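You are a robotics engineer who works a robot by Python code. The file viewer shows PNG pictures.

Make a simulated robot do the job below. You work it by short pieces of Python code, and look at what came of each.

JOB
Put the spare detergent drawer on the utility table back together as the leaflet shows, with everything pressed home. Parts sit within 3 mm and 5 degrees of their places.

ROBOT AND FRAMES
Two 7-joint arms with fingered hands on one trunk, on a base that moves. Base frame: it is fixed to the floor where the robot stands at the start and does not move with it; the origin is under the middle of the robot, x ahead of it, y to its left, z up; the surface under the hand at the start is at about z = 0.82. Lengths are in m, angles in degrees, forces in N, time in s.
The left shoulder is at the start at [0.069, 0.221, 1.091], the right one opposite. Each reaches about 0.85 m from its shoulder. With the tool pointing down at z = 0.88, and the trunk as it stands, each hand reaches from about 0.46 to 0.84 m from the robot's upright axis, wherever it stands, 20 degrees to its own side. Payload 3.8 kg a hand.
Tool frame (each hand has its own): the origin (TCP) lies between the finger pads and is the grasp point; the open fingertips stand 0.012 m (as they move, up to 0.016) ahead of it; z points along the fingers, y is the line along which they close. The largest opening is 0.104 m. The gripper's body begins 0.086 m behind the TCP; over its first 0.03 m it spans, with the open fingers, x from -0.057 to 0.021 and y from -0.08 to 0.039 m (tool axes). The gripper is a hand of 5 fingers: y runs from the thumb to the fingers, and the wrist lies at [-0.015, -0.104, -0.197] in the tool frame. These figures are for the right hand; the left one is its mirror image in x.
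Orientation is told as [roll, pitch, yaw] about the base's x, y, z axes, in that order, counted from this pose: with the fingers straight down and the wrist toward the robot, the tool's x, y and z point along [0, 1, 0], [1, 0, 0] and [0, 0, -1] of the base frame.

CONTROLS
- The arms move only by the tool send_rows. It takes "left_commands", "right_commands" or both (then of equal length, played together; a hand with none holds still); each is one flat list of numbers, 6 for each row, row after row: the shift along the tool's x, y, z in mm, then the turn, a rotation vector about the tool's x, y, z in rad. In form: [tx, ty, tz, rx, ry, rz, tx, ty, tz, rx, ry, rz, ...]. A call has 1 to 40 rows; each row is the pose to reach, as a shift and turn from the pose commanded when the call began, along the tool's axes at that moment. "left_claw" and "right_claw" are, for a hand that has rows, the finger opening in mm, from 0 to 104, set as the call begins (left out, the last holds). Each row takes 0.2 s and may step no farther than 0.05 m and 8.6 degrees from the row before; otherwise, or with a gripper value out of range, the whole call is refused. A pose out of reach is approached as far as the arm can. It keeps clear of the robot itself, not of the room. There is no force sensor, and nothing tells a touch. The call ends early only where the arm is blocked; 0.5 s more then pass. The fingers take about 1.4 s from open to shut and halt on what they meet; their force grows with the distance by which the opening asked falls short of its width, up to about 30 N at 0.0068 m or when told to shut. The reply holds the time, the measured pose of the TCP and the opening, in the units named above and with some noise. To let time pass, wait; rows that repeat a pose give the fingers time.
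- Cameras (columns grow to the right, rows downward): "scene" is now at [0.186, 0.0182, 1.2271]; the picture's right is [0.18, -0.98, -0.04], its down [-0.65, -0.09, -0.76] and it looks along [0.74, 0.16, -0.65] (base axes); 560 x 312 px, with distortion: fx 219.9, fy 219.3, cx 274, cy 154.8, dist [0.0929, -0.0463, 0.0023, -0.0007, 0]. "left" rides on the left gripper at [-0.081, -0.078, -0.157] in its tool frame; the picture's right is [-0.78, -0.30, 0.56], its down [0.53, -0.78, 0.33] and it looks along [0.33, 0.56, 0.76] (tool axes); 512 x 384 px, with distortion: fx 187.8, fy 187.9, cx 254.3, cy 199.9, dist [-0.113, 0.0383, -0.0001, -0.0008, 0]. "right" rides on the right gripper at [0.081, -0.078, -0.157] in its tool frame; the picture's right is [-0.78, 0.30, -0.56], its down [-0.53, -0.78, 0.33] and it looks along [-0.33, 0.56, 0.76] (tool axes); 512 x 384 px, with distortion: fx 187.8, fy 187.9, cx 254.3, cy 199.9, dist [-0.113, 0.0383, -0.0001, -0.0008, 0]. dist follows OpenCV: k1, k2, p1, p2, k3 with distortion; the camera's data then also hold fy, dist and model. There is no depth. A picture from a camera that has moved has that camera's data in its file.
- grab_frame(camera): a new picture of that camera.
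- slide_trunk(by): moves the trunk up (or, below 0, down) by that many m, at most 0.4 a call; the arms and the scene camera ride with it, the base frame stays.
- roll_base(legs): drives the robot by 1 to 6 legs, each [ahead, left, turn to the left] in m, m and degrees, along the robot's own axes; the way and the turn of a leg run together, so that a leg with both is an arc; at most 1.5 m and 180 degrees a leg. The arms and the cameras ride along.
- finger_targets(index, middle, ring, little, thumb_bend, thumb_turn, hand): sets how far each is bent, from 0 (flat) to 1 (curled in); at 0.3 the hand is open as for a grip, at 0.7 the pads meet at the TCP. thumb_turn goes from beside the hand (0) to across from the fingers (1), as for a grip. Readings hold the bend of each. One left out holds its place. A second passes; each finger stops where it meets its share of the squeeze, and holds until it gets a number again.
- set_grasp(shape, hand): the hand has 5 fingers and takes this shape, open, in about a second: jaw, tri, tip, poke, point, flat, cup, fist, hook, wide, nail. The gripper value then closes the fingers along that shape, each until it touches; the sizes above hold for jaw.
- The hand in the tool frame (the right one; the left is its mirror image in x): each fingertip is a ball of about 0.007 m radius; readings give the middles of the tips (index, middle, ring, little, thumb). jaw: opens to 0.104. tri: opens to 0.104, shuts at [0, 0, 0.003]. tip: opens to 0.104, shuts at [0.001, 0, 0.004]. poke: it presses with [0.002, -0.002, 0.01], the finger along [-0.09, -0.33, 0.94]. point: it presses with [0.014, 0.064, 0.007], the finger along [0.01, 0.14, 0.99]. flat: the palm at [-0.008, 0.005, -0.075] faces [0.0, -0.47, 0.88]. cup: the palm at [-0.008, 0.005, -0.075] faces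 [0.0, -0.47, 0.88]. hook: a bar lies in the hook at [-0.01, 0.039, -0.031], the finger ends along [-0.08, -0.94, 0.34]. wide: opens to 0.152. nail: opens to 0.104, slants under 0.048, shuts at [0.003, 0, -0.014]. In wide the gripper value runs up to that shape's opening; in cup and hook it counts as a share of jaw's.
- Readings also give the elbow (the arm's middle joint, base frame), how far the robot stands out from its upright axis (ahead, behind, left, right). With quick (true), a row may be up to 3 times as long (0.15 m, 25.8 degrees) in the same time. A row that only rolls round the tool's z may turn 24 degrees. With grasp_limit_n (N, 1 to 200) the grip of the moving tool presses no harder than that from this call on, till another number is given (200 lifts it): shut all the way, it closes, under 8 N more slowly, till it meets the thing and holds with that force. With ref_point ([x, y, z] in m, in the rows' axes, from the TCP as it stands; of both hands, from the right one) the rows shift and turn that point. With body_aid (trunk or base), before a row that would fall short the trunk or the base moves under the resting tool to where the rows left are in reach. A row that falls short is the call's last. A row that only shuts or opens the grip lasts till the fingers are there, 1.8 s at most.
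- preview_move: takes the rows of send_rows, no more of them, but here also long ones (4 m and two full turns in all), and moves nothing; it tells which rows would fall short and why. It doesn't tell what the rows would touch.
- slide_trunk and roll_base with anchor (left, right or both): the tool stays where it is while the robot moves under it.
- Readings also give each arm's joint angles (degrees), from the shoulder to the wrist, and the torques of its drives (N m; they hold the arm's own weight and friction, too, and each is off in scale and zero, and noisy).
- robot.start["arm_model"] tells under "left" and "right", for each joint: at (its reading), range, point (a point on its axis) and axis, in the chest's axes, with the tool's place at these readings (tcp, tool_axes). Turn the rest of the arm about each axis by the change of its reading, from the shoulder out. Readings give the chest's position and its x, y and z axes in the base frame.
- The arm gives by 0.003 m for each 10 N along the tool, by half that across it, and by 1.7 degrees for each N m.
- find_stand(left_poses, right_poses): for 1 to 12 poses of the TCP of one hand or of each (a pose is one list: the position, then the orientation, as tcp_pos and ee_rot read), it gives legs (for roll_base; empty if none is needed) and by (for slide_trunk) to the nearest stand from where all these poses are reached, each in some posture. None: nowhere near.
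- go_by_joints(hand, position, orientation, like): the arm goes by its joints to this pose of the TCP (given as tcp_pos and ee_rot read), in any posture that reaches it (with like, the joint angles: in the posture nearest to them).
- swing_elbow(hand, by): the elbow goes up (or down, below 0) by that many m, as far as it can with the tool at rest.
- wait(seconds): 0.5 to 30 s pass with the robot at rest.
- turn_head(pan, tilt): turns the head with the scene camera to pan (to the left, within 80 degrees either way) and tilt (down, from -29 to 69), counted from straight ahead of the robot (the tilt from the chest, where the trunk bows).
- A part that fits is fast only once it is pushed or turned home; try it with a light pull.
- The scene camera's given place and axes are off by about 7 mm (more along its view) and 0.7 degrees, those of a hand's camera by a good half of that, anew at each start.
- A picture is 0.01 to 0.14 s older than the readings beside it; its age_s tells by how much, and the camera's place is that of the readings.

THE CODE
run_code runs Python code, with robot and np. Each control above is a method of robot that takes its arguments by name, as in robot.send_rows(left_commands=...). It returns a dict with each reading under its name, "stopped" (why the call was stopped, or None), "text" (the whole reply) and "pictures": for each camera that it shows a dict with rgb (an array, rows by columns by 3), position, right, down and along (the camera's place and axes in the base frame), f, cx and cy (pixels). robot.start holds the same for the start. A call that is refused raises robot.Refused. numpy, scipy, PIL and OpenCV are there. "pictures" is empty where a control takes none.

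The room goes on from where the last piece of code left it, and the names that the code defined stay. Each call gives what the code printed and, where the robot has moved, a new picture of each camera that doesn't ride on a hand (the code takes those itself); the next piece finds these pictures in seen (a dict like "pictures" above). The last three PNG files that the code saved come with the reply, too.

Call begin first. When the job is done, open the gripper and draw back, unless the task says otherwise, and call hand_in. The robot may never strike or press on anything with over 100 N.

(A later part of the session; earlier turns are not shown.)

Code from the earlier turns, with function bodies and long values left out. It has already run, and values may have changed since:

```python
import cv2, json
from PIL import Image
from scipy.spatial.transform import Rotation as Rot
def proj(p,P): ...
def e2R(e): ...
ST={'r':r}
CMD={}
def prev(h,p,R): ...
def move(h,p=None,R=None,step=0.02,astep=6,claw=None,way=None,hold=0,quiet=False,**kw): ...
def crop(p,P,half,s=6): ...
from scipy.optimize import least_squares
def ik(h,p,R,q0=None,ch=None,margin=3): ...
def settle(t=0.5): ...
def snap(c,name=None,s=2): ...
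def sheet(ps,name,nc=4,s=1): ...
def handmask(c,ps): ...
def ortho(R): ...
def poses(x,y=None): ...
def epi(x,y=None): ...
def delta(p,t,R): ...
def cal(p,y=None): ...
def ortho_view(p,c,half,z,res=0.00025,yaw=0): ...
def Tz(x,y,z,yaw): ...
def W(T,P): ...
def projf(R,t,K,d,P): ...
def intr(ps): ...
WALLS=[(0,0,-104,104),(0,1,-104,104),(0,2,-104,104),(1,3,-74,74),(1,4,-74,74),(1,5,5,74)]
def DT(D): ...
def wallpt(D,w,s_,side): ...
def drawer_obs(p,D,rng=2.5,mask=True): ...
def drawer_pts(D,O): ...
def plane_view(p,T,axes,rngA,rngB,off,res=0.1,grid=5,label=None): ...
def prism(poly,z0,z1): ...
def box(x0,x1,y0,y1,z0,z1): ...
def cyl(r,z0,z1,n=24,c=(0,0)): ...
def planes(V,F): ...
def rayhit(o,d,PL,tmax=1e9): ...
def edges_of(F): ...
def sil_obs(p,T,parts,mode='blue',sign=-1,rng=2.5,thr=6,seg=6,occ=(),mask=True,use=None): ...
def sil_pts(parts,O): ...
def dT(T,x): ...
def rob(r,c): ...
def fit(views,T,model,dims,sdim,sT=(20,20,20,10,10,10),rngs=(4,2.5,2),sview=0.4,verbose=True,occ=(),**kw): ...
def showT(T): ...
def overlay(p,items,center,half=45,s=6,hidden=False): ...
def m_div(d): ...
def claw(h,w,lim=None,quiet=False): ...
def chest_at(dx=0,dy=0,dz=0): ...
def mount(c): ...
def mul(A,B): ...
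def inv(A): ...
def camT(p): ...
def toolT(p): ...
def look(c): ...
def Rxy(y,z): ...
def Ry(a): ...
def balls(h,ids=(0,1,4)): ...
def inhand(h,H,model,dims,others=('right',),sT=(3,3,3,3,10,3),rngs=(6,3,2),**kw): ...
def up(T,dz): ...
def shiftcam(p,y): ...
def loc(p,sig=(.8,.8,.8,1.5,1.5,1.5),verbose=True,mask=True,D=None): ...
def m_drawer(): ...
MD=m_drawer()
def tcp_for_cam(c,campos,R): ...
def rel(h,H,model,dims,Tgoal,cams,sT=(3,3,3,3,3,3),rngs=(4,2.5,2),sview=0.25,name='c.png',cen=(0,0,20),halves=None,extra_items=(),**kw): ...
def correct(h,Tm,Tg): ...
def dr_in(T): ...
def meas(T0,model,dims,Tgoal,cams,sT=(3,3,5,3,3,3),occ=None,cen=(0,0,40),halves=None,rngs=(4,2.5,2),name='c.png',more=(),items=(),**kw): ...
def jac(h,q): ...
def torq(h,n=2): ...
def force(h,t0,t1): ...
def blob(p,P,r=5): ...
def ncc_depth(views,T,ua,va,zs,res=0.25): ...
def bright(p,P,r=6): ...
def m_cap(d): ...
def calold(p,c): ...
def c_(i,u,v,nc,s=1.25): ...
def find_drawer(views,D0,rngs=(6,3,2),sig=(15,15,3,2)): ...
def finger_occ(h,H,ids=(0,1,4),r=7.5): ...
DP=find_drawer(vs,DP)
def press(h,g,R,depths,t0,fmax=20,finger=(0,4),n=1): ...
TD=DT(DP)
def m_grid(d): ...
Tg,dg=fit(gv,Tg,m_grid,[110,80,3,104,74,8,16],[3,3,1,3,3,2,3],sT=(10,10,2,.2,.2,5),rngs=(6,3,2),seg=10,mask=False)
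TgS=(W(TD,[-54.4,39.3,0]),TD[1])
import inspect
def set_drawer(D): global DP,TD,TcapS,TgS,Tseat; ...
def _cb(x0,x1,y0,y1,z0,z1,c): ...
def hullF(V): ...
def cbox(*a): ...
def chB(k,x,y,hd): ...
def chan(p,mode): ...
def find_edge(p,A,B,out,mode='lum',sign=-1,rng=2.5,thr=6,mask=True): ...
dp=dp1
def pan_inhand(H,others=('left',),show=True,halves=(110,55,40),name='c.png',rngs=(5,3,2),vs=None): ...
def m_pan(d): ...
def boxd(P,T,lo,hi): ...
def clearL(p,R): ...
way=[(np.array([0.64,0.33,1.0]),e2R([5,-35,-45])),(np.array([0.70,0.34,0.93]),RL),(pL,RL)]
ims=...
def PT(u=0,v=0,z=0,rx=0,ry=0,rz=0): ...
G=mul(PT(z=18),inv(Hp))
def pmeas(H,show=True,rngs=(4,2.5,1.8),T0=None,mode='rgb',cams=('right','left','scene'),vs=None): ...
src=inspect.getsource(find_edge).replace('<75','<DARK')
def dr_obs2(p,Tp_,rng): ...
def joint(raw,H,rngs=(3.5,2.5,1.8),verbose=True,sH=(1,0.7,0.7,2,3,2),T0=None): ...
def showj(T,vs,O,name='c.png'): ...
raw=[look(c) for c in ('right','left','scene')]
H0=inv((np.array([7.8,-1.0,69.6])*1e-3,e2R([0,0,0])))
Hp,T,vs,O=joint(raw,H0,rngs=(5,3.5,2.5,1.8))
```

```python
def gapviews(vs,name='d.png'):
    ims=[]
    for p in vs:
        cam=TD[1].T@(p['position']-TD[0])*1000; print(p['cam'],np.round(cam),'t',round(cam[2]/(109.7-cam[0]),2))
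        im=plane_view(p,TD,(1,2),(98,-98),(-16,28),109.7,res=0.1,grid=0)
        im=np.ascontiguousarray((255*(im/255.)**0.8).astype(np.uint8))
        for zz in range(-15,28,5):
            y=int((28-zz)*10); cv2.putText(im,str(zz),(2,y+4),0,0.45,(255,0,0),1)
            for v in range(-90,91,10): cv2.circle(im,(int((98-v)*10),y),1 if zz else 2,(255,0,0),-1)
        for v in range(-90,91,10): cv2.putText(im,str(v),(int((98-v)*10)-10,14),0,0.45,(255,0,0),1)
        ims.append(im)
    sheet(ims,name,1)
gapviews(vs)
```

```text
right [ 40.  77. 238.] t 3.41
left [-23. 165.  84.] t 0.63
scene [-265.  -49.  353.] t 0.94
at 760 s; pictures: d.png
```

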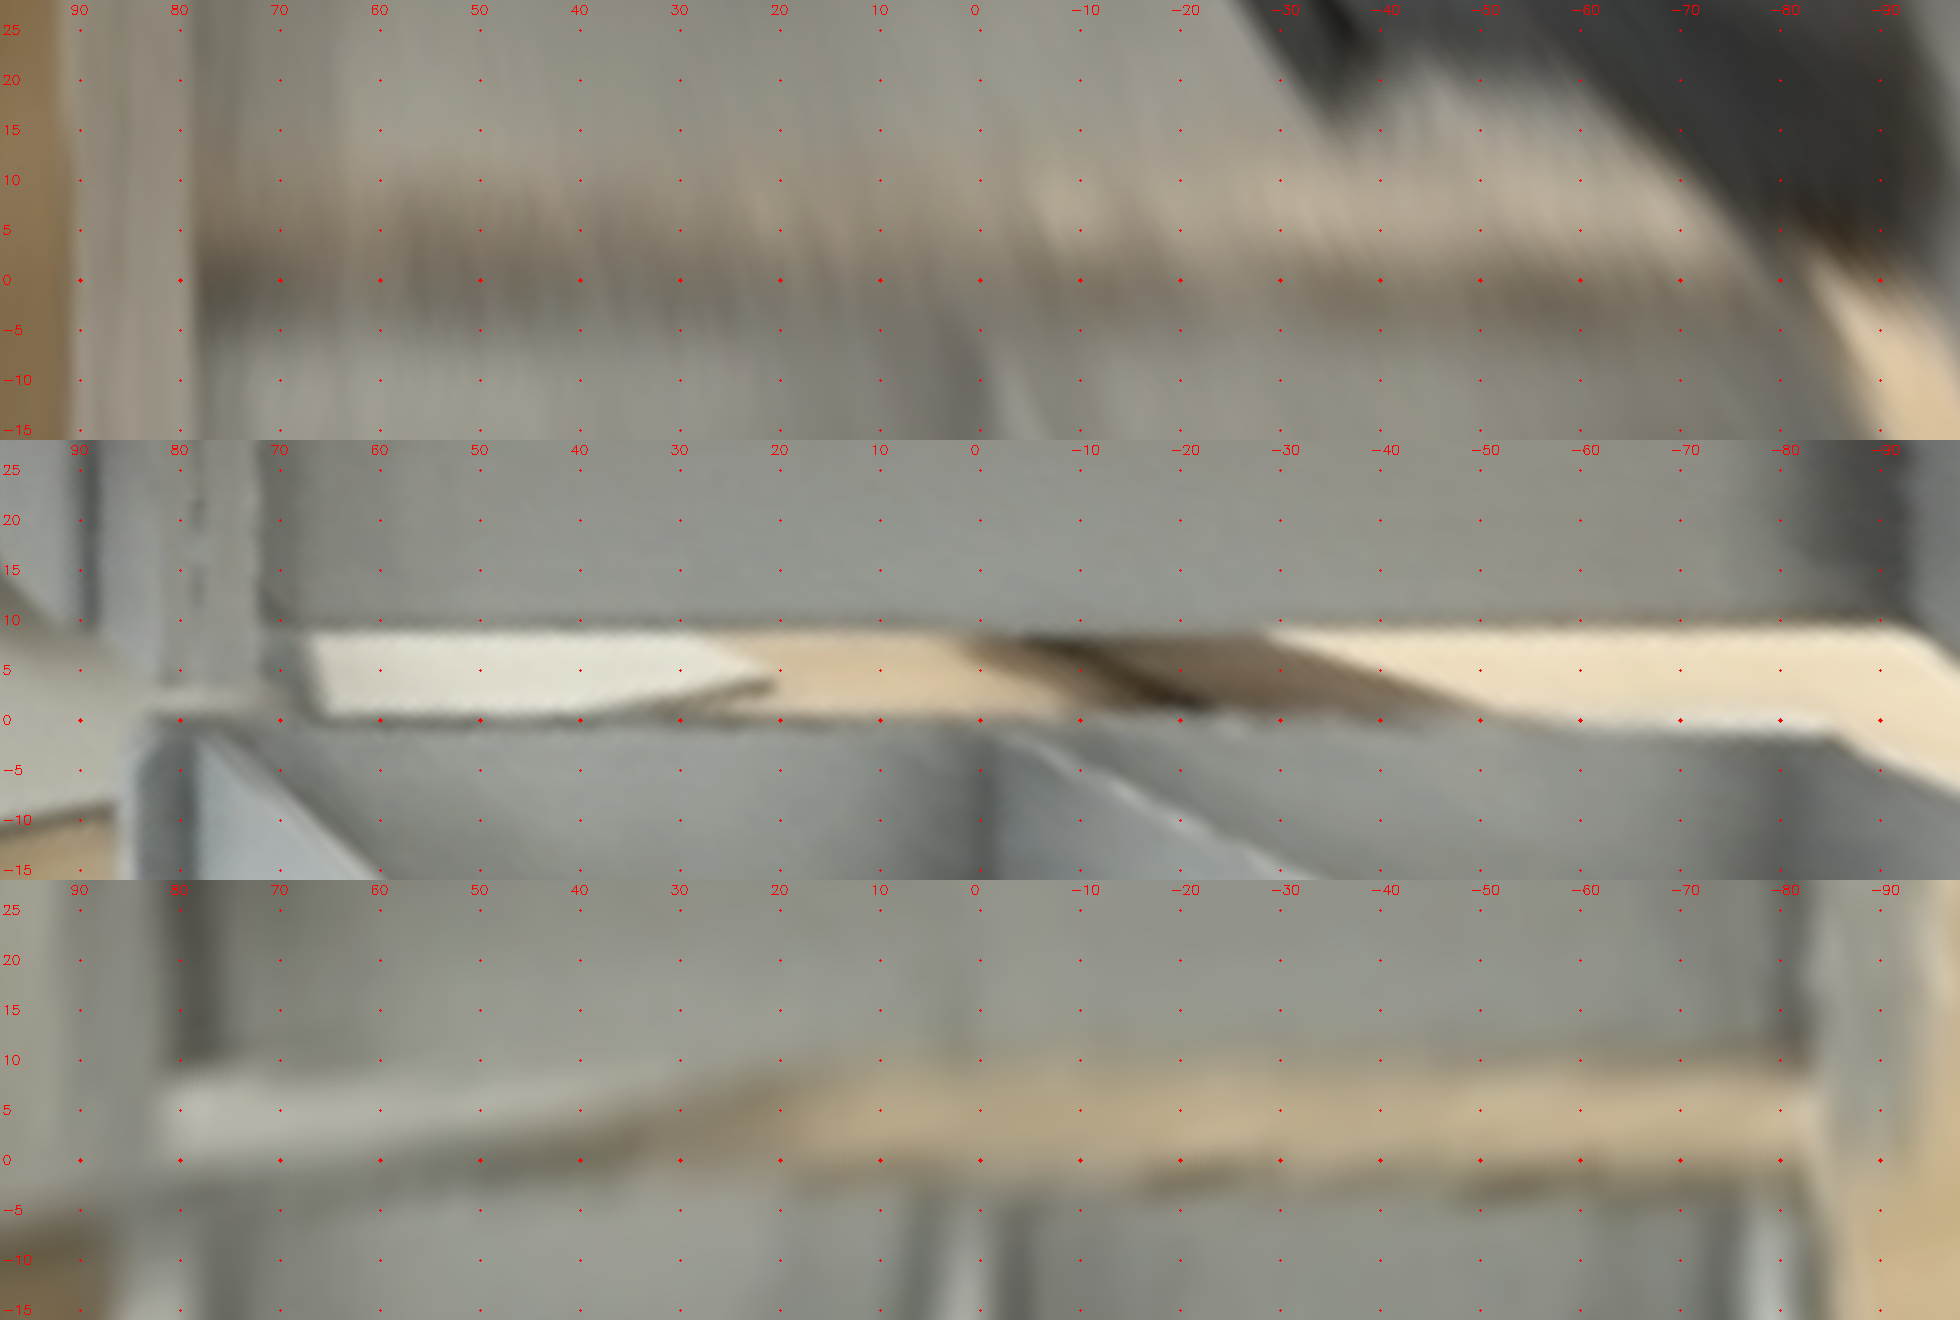

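```python
src=inspect.getsource(dr_obs2).replace("""            if m is None:
""","""            if w==4 and p['cam']!='right': m=find_edge(p,W(T,A),W(T,B),T[1]@out,'rgb',-1,rng,7,True); bias=0.0
            elif w==4: pass
            elif m is None:
""").replace("for s_ in(0,1.5)","for s_ in(0,1.0)")
exec(src)
Hp,T,vs,O=joint(raw,Hp)
Tm=PT(-2.5,-2.1,8.7,-0.1,2.4,0)
G=correct('right',Tm,PT(-0.3,0,4.5,-0.8,0,0))
move('right',*G,step=0.003,astep=1); settle()
raw=[look(c) for c in ('right','left','scene')]
Hp,T,vs,O=joint(raw,Hp); showj(T,vs,O); gapviews(vs)
```

```text
right dr 29 0.08 pan 42 0.21 [-1.   0.3 -0.   0.4 -0.9 -0.3]
left dr 33 0.2 pan 68 0.18 [ 0.1 -0.3 -0.4  0.6  0.7 -0.8]
scene dr 70 0.13 pan 65 0.18 [ 0.   0.6  0.7  0.   0.  -0.2]
t 760.2 panel [-4.  -2.1  8.6] [-0.15  2.43 -0.06] L end [-3.9 -2.1  8.3] R end [-4.1 -2.1  8.8] tool in panel [ 7.7 -1.7 72.3] [176.67  -0.61  89.45]
{"right joints allow a turn about the tool's z of": [120.0, -170.0]}
right t 761.1 pos [0.6939, 0.189, 0.9509] rot [-0.1, -3.0, -11.8] open 0.0132 stop None | cmd err [-1.7 -0.8  0.4]
right dr 37 0.25 pan 41 0.14 [-0.3 -0.4  0.   0.9  0.   0.3]
left dr 32 0.12 pan 68 0.26 [-0.2 -0.4 -1.2 -0.4  0.6 -1.1]
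scene dr 70 0.12 pan 68 0.12 [0.1 0.5 0.6 0.1 0.  0.6]
t 761.6 panel [-2.2  1.   4.8] [-0.68  1.08 -0.38] L end [-1.6  1.   3.8] R end [-2.7  1.   5.8] tool in panel [ 6.9 -1.3 71.6] [175.94  -0.71  89.73]
right [ 34.  82. 231.] t 3.04
left [-24. 166.  84.] t 0.63
scene [-265.  -49.  353.] t 0.94
at 762 s; pictures: scene, c.png, d.png
```

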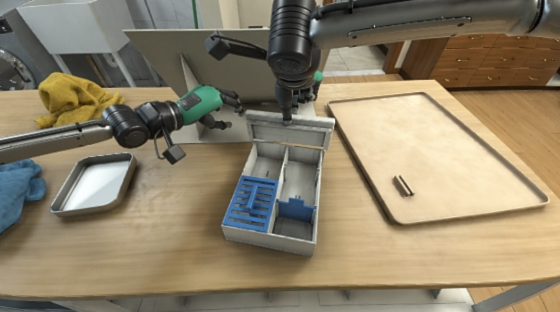

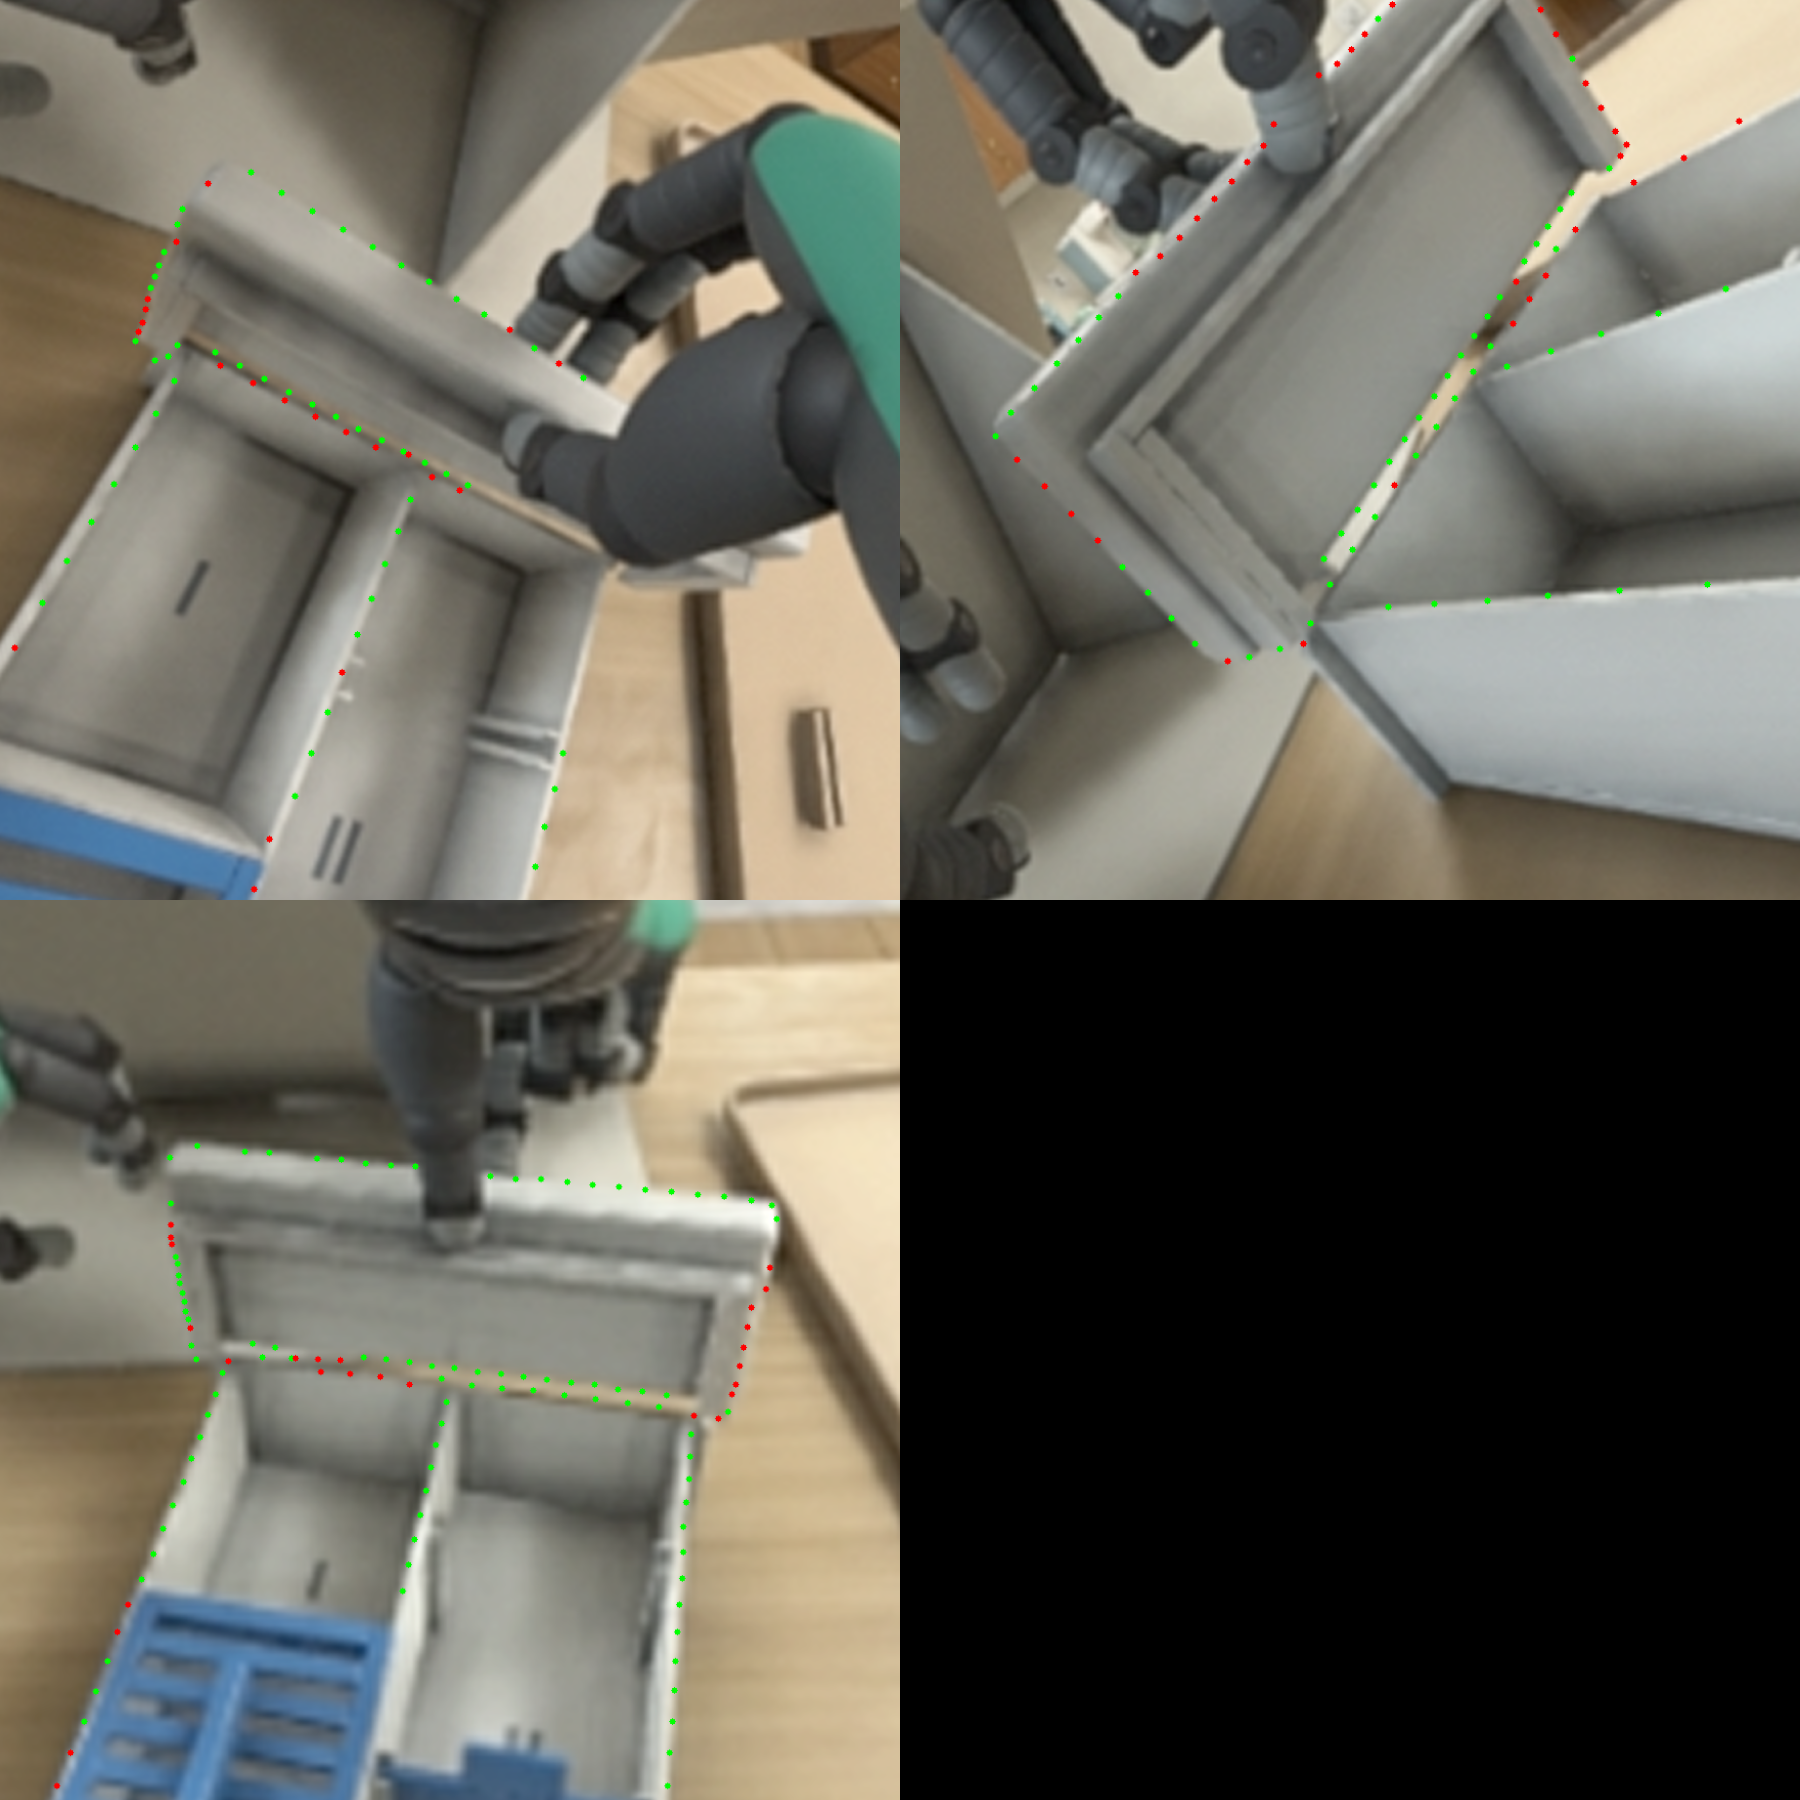

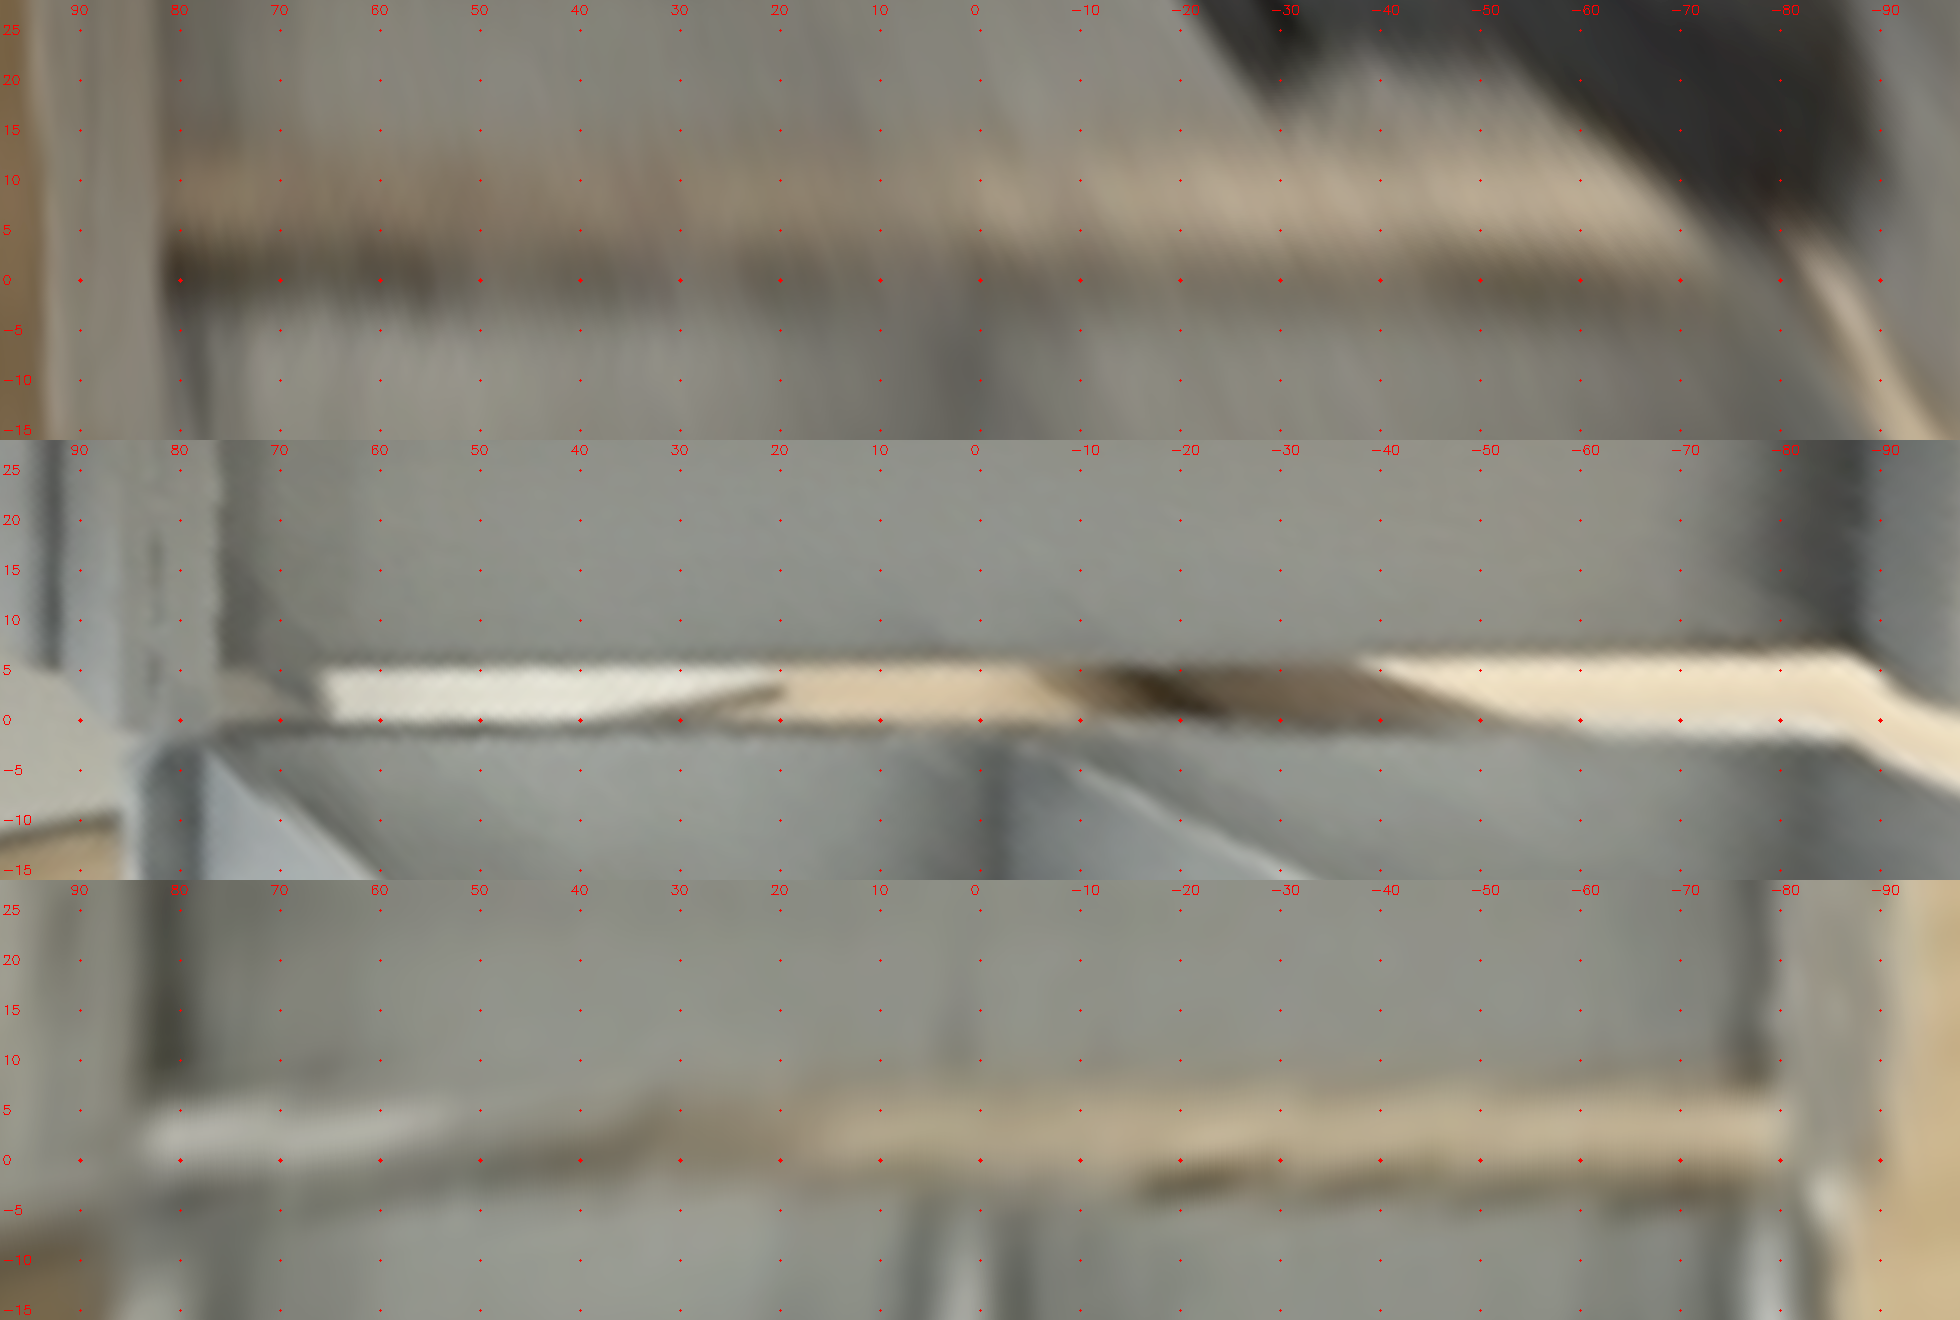

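```python
G=CMD['right']; ev=TD[1][:,1]; eu=TD[1][:,0]
g=G[0]-ev*0.0008; Rins=G[1]
t0=np.array(ST['r']['right_joint torques'])
press('right',g,Rins,[4.5,7],t0,fmax=3)
raw=[look(c) for c in ('right','left','scene')]
def quick(raw,name='c.png'):
    c0=W(TD,(108,84,0)); c1=W(TD,(108,-84,0)); c=W(TD,(108,0,15))
    ims=[crop(raw[0],c,110,3)[0],crop(raw[1],W(TD,(108,40,15)),110,3)[0],crop(raw[2],c,55,6)[0],crop(raw[0],c0,22,15)[0],crop(raw[1],c0,33,10)[0],crop(raw[1],c1,22,15)[0]]
    sheet([(255*(i/255.)**0.8).astype(np.uint8) for i in ims],name,3)
quick(raw); gapviews(raw)
```

```text
4.5 z 946.7 lag [ 0.1 -0.2  0.7] F [-0.3  0.2  0.2] tips [[8.7, 13.6, 3.4], [-1.5, -14.6, 3.4]]
7 z 944.7 lag [-0.5 -0.5  1.2] F [ 0.4  0.4 -0.1] tips [[8.7, 13.6, 3.4], [-0.6, -13.6, 2.9]]
right [ 33.  80. 224.] t 2.9
left [-23. 165.  83.] t 0.63
scene [-265.  -49.  354.] t 0.94
at 765 s; pictures: scene, c.png, d.png
```

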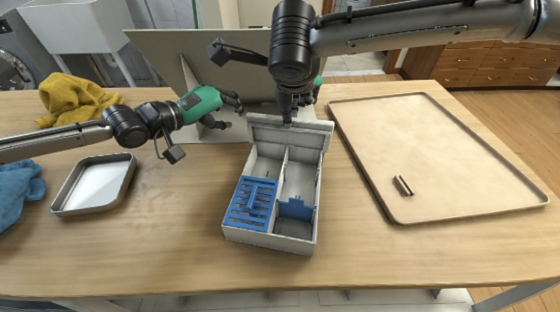

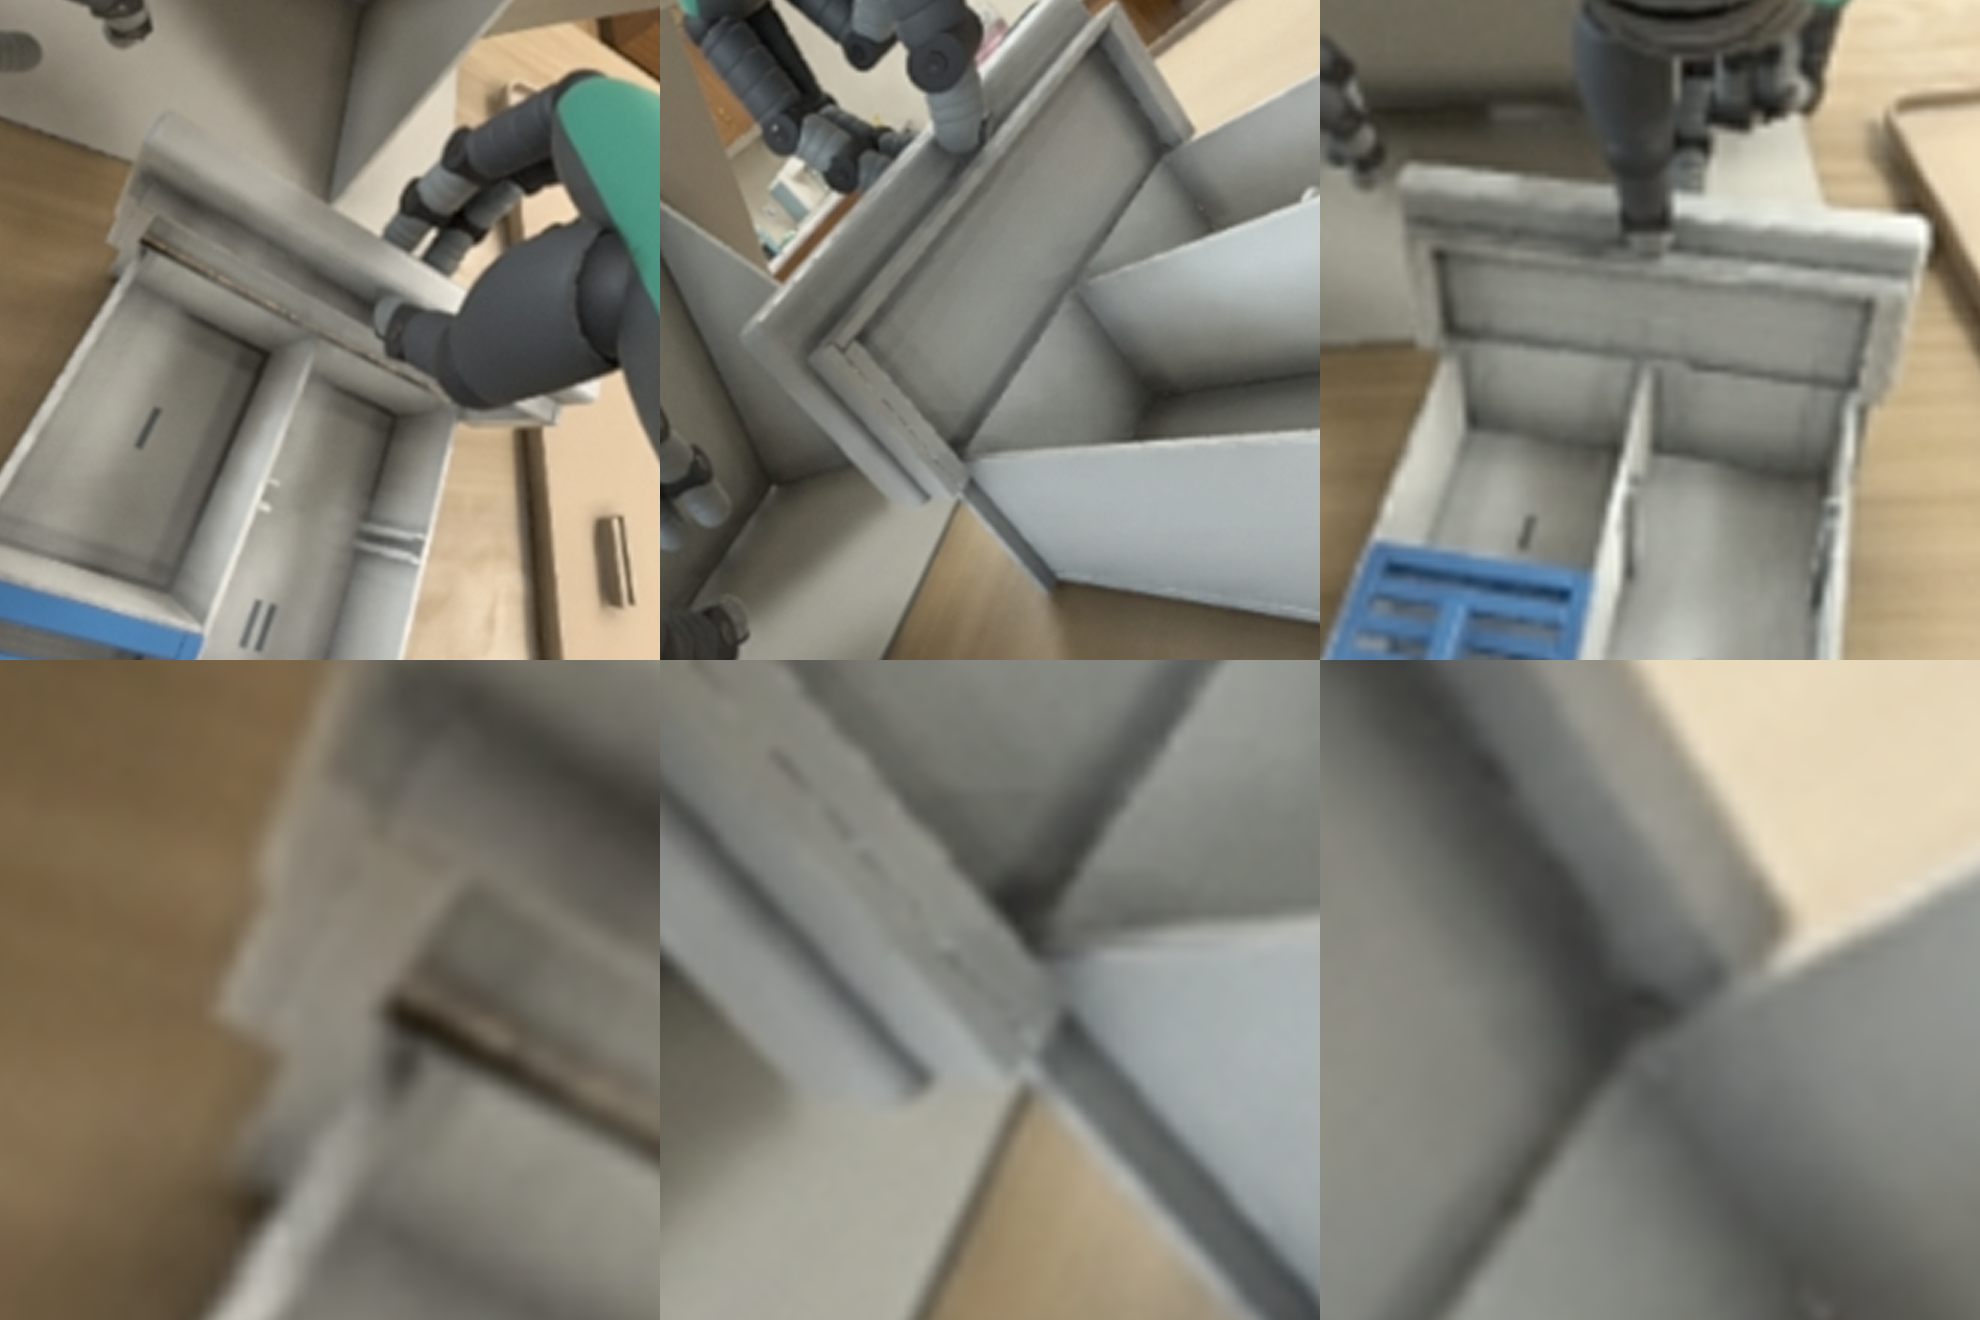

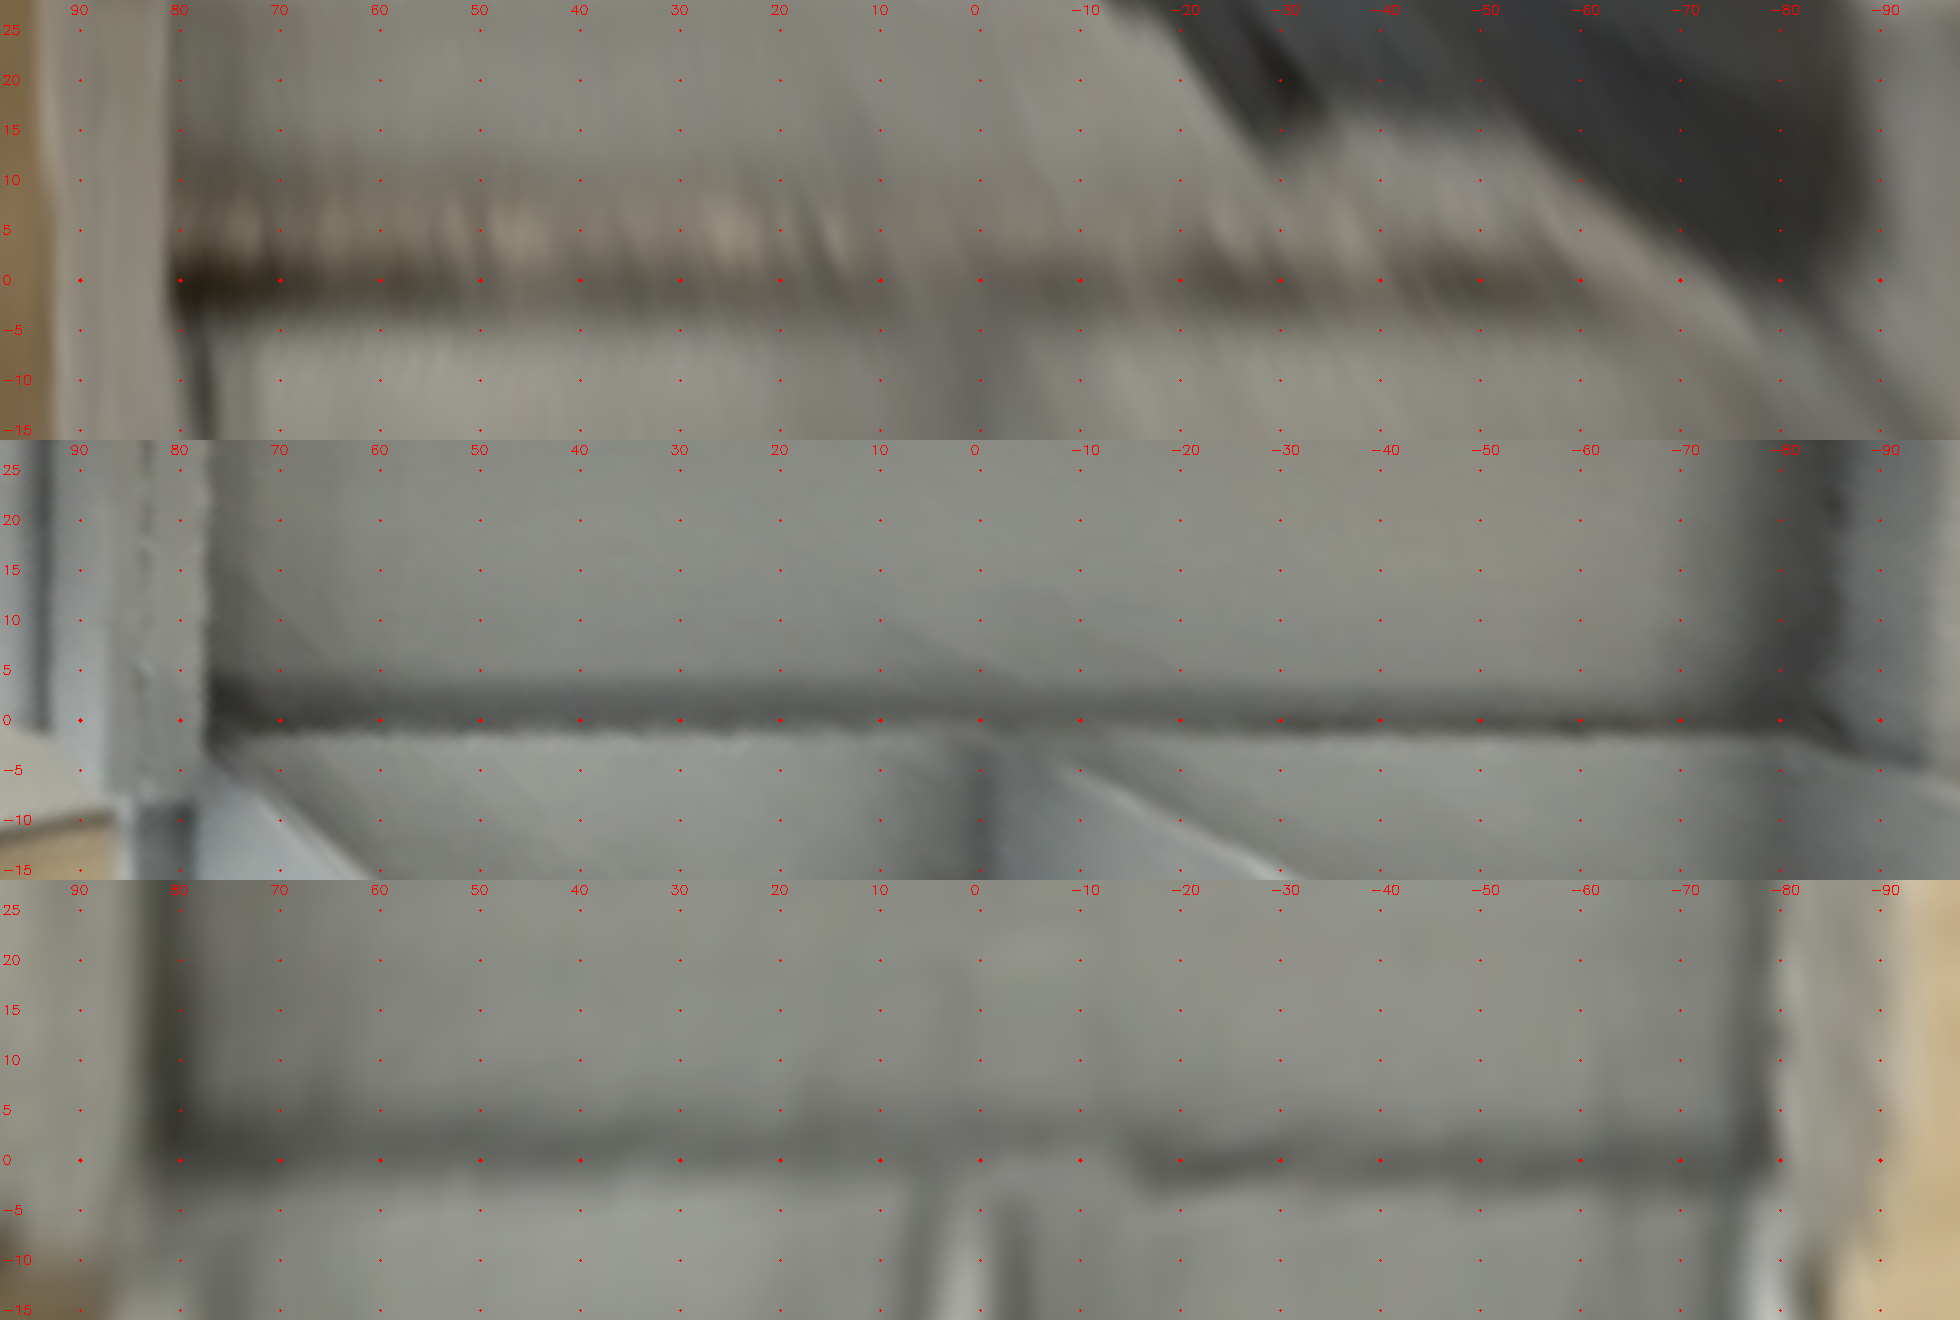

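```python
g=g-eu*0.0005
press('right',g,Rins,[9,12,15],t0,fmax=3)
raw=[look(c) for c in ('right','left','scene')]
quick(raw)
Hp2,T,vs,O=joint(raw,Hp)
```

```text
9 z 942.0 lag [-0.6 -0.3  0.5] F [ 0.3  0.5 -0.8] tips [[8.7, 13.6, 3.4], [-0.6, -13.6, 2.9]]
12 z 939.9 lag [-1.2 -2.   1.4] F [ 0.1  0.4 -0.4] tips [[8.7, 13.6, 3.4], [-0.6, -13.6, 2.9]]
15 z 936.6 lag [-1.4  0.1  1.1] F [ 0.3  0.6 -0.8] tips [[8.7, 13.6, 3.4], [-0.4, -14.6, 1.9]]
right dr 26 0.15 pan 29 0.2 [-0.3 -0.  -0.7 -0.1 -0.5  0.1]
left dr 16 0.16 pan 45 0.09 [ 0.1 -0.5  0.4 -0.6  0.3 -0.2]
scene dr 51 0.13 pan 45 0.16 [-0.   0.5  0.3  0.3  0.   0.4]
t 769.2 panel [ 0.1  0.5 -9.4] [-0.46 -2.4   0.37] L end [ -0.5   0.5 -10. ] R end [ 0.6  0.5 -8.7] tool in panel [ 8.4 -1.3 70.5] [178.93  -0.57  89.  ]
at 769 s; pictures: scene, c.png
```

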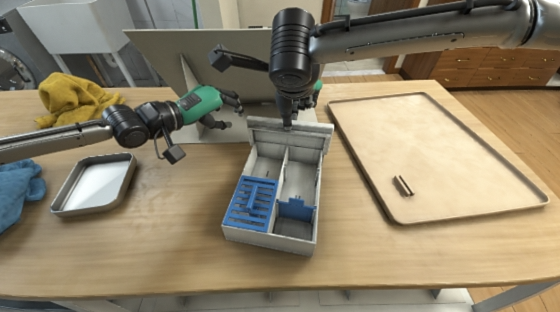

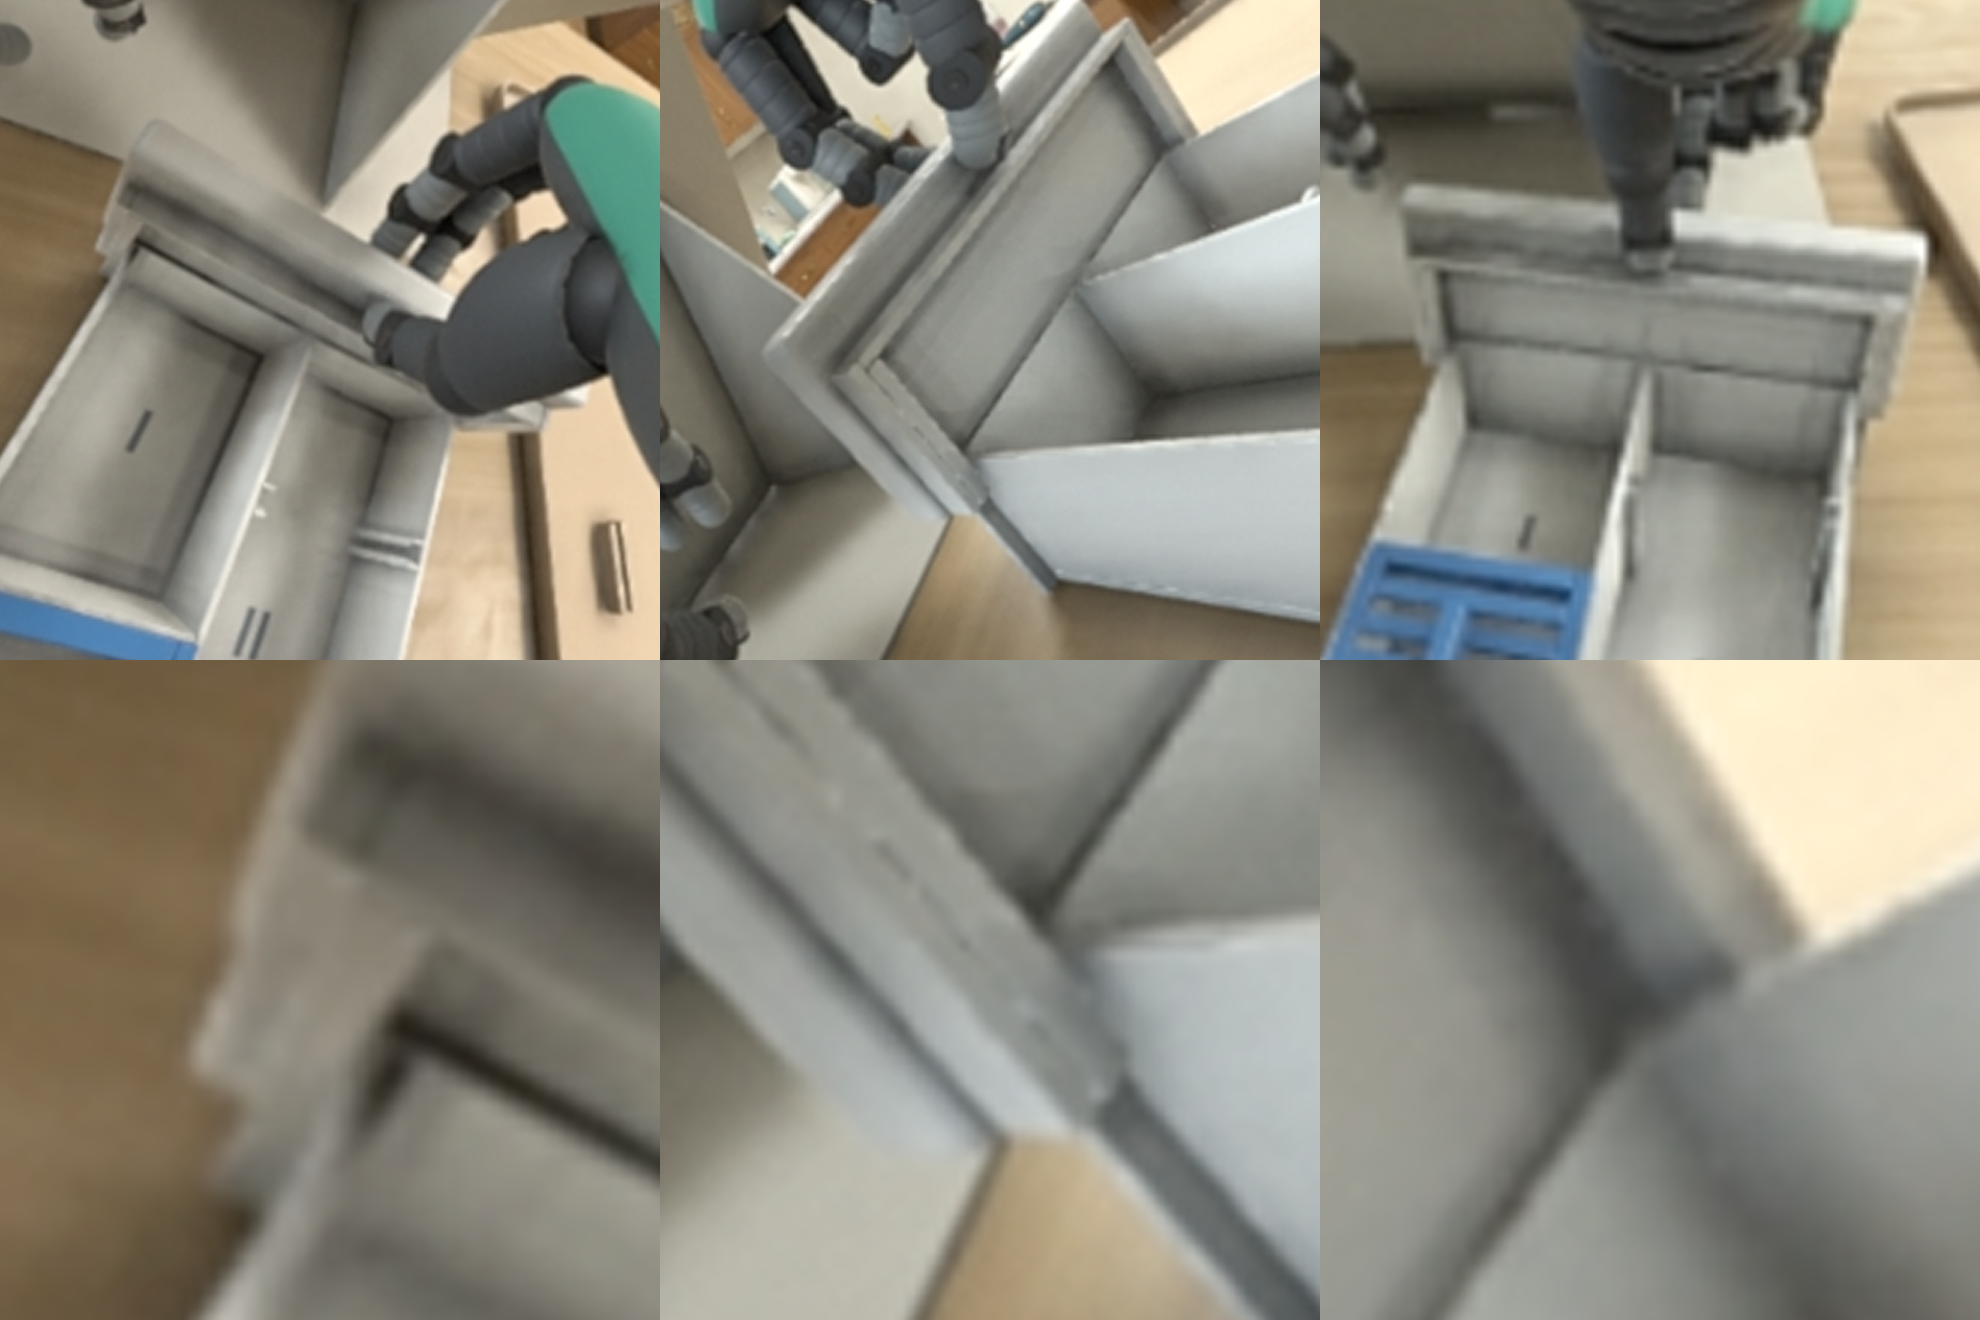

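```python
G=correct('right',T,PT(0,0.1,-11,0,-0.3,0))
move('right',*G,step=0.002,astep=0.7)
press('right',G[0],G[1],[0,4,8,13,18,23],t0,fmax=3.5)
raw=[look(c) for c in ('right','left','scene')]
quick(raw)
Hp2,T,vs,O=joint(raw,Hp2)
```

```text
{"right joints allow a turn about the tool's z of": [110.0, -170.0]}
right t 770.3 pos [0.6965, 0.1855, 0.9346] rot [0.2, -1.1, -12.1] open 0.0132 stop None | cmd err [-0.7 -2.2  1. ]
0 z 934.8 lag [-0.6 -2.3  1.2] F [-0.  -0.1  0.6] tips [[8.7, 13.6, 3.4], [-0.4, -14.6, 1.9]]
4 z 931.1 lag [-0.4 -1.7  1.5] F [-0.2 -0.3  0.8] tips [[8.7, 13.6, 3.4], [-0.2, -14.2, 2.8]]
8 z 927.4 lag [-0.9  0.1  1.8] F [-0.5  0.   0.5] tips [[8.7, 13.6, 3.4], [-0.2, -14.2, 2.8]]
13 z 921.5 lag [-0.2 -0.8  0.9] F [ 0.   0.1 -0.5] tips [[8.7, 13.6, 3.4], [-0.2, -14.2, 2.8]]
18 z 916.4 lag [-0.7 -0.4  0.8] F [-0.6  0.5  0.3] tips [[8.7, 13.6, 3.4], [-0.4, -13.1, 3.3]]
23 z 911.8 lag [-0.2 -0.6  1.2] F [-0.3  0.4  0.6] tips [[8.7, 13.6, 3.4], [-0.4, -13.1, 3.3]]
right dr 20 0.07 pan 26 0.11 [-0.3  0.3 -0.7  0.  -0.9 -0.8]
left dr 12 0.15 pan 37 0.19 [-0.2 -0.5  0.   0.1  0.7  1.2]
scene dr 45 0.14 pan 46 0.12 [-0.1  0.5  0.6 -0.   0.4 -0.3]
t 779.6 panel [ -0.1   0.2 -33.6] [-0.34 -0.36  0.26] L end [ -0.4   0.2 -34.1] R end [  0.3   0.2 -33.1] tool in panel [ 8.7 -1.5 70.3] [179.15  -0.54  88.61]
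at 780 s; pictures: scene, c.png
```

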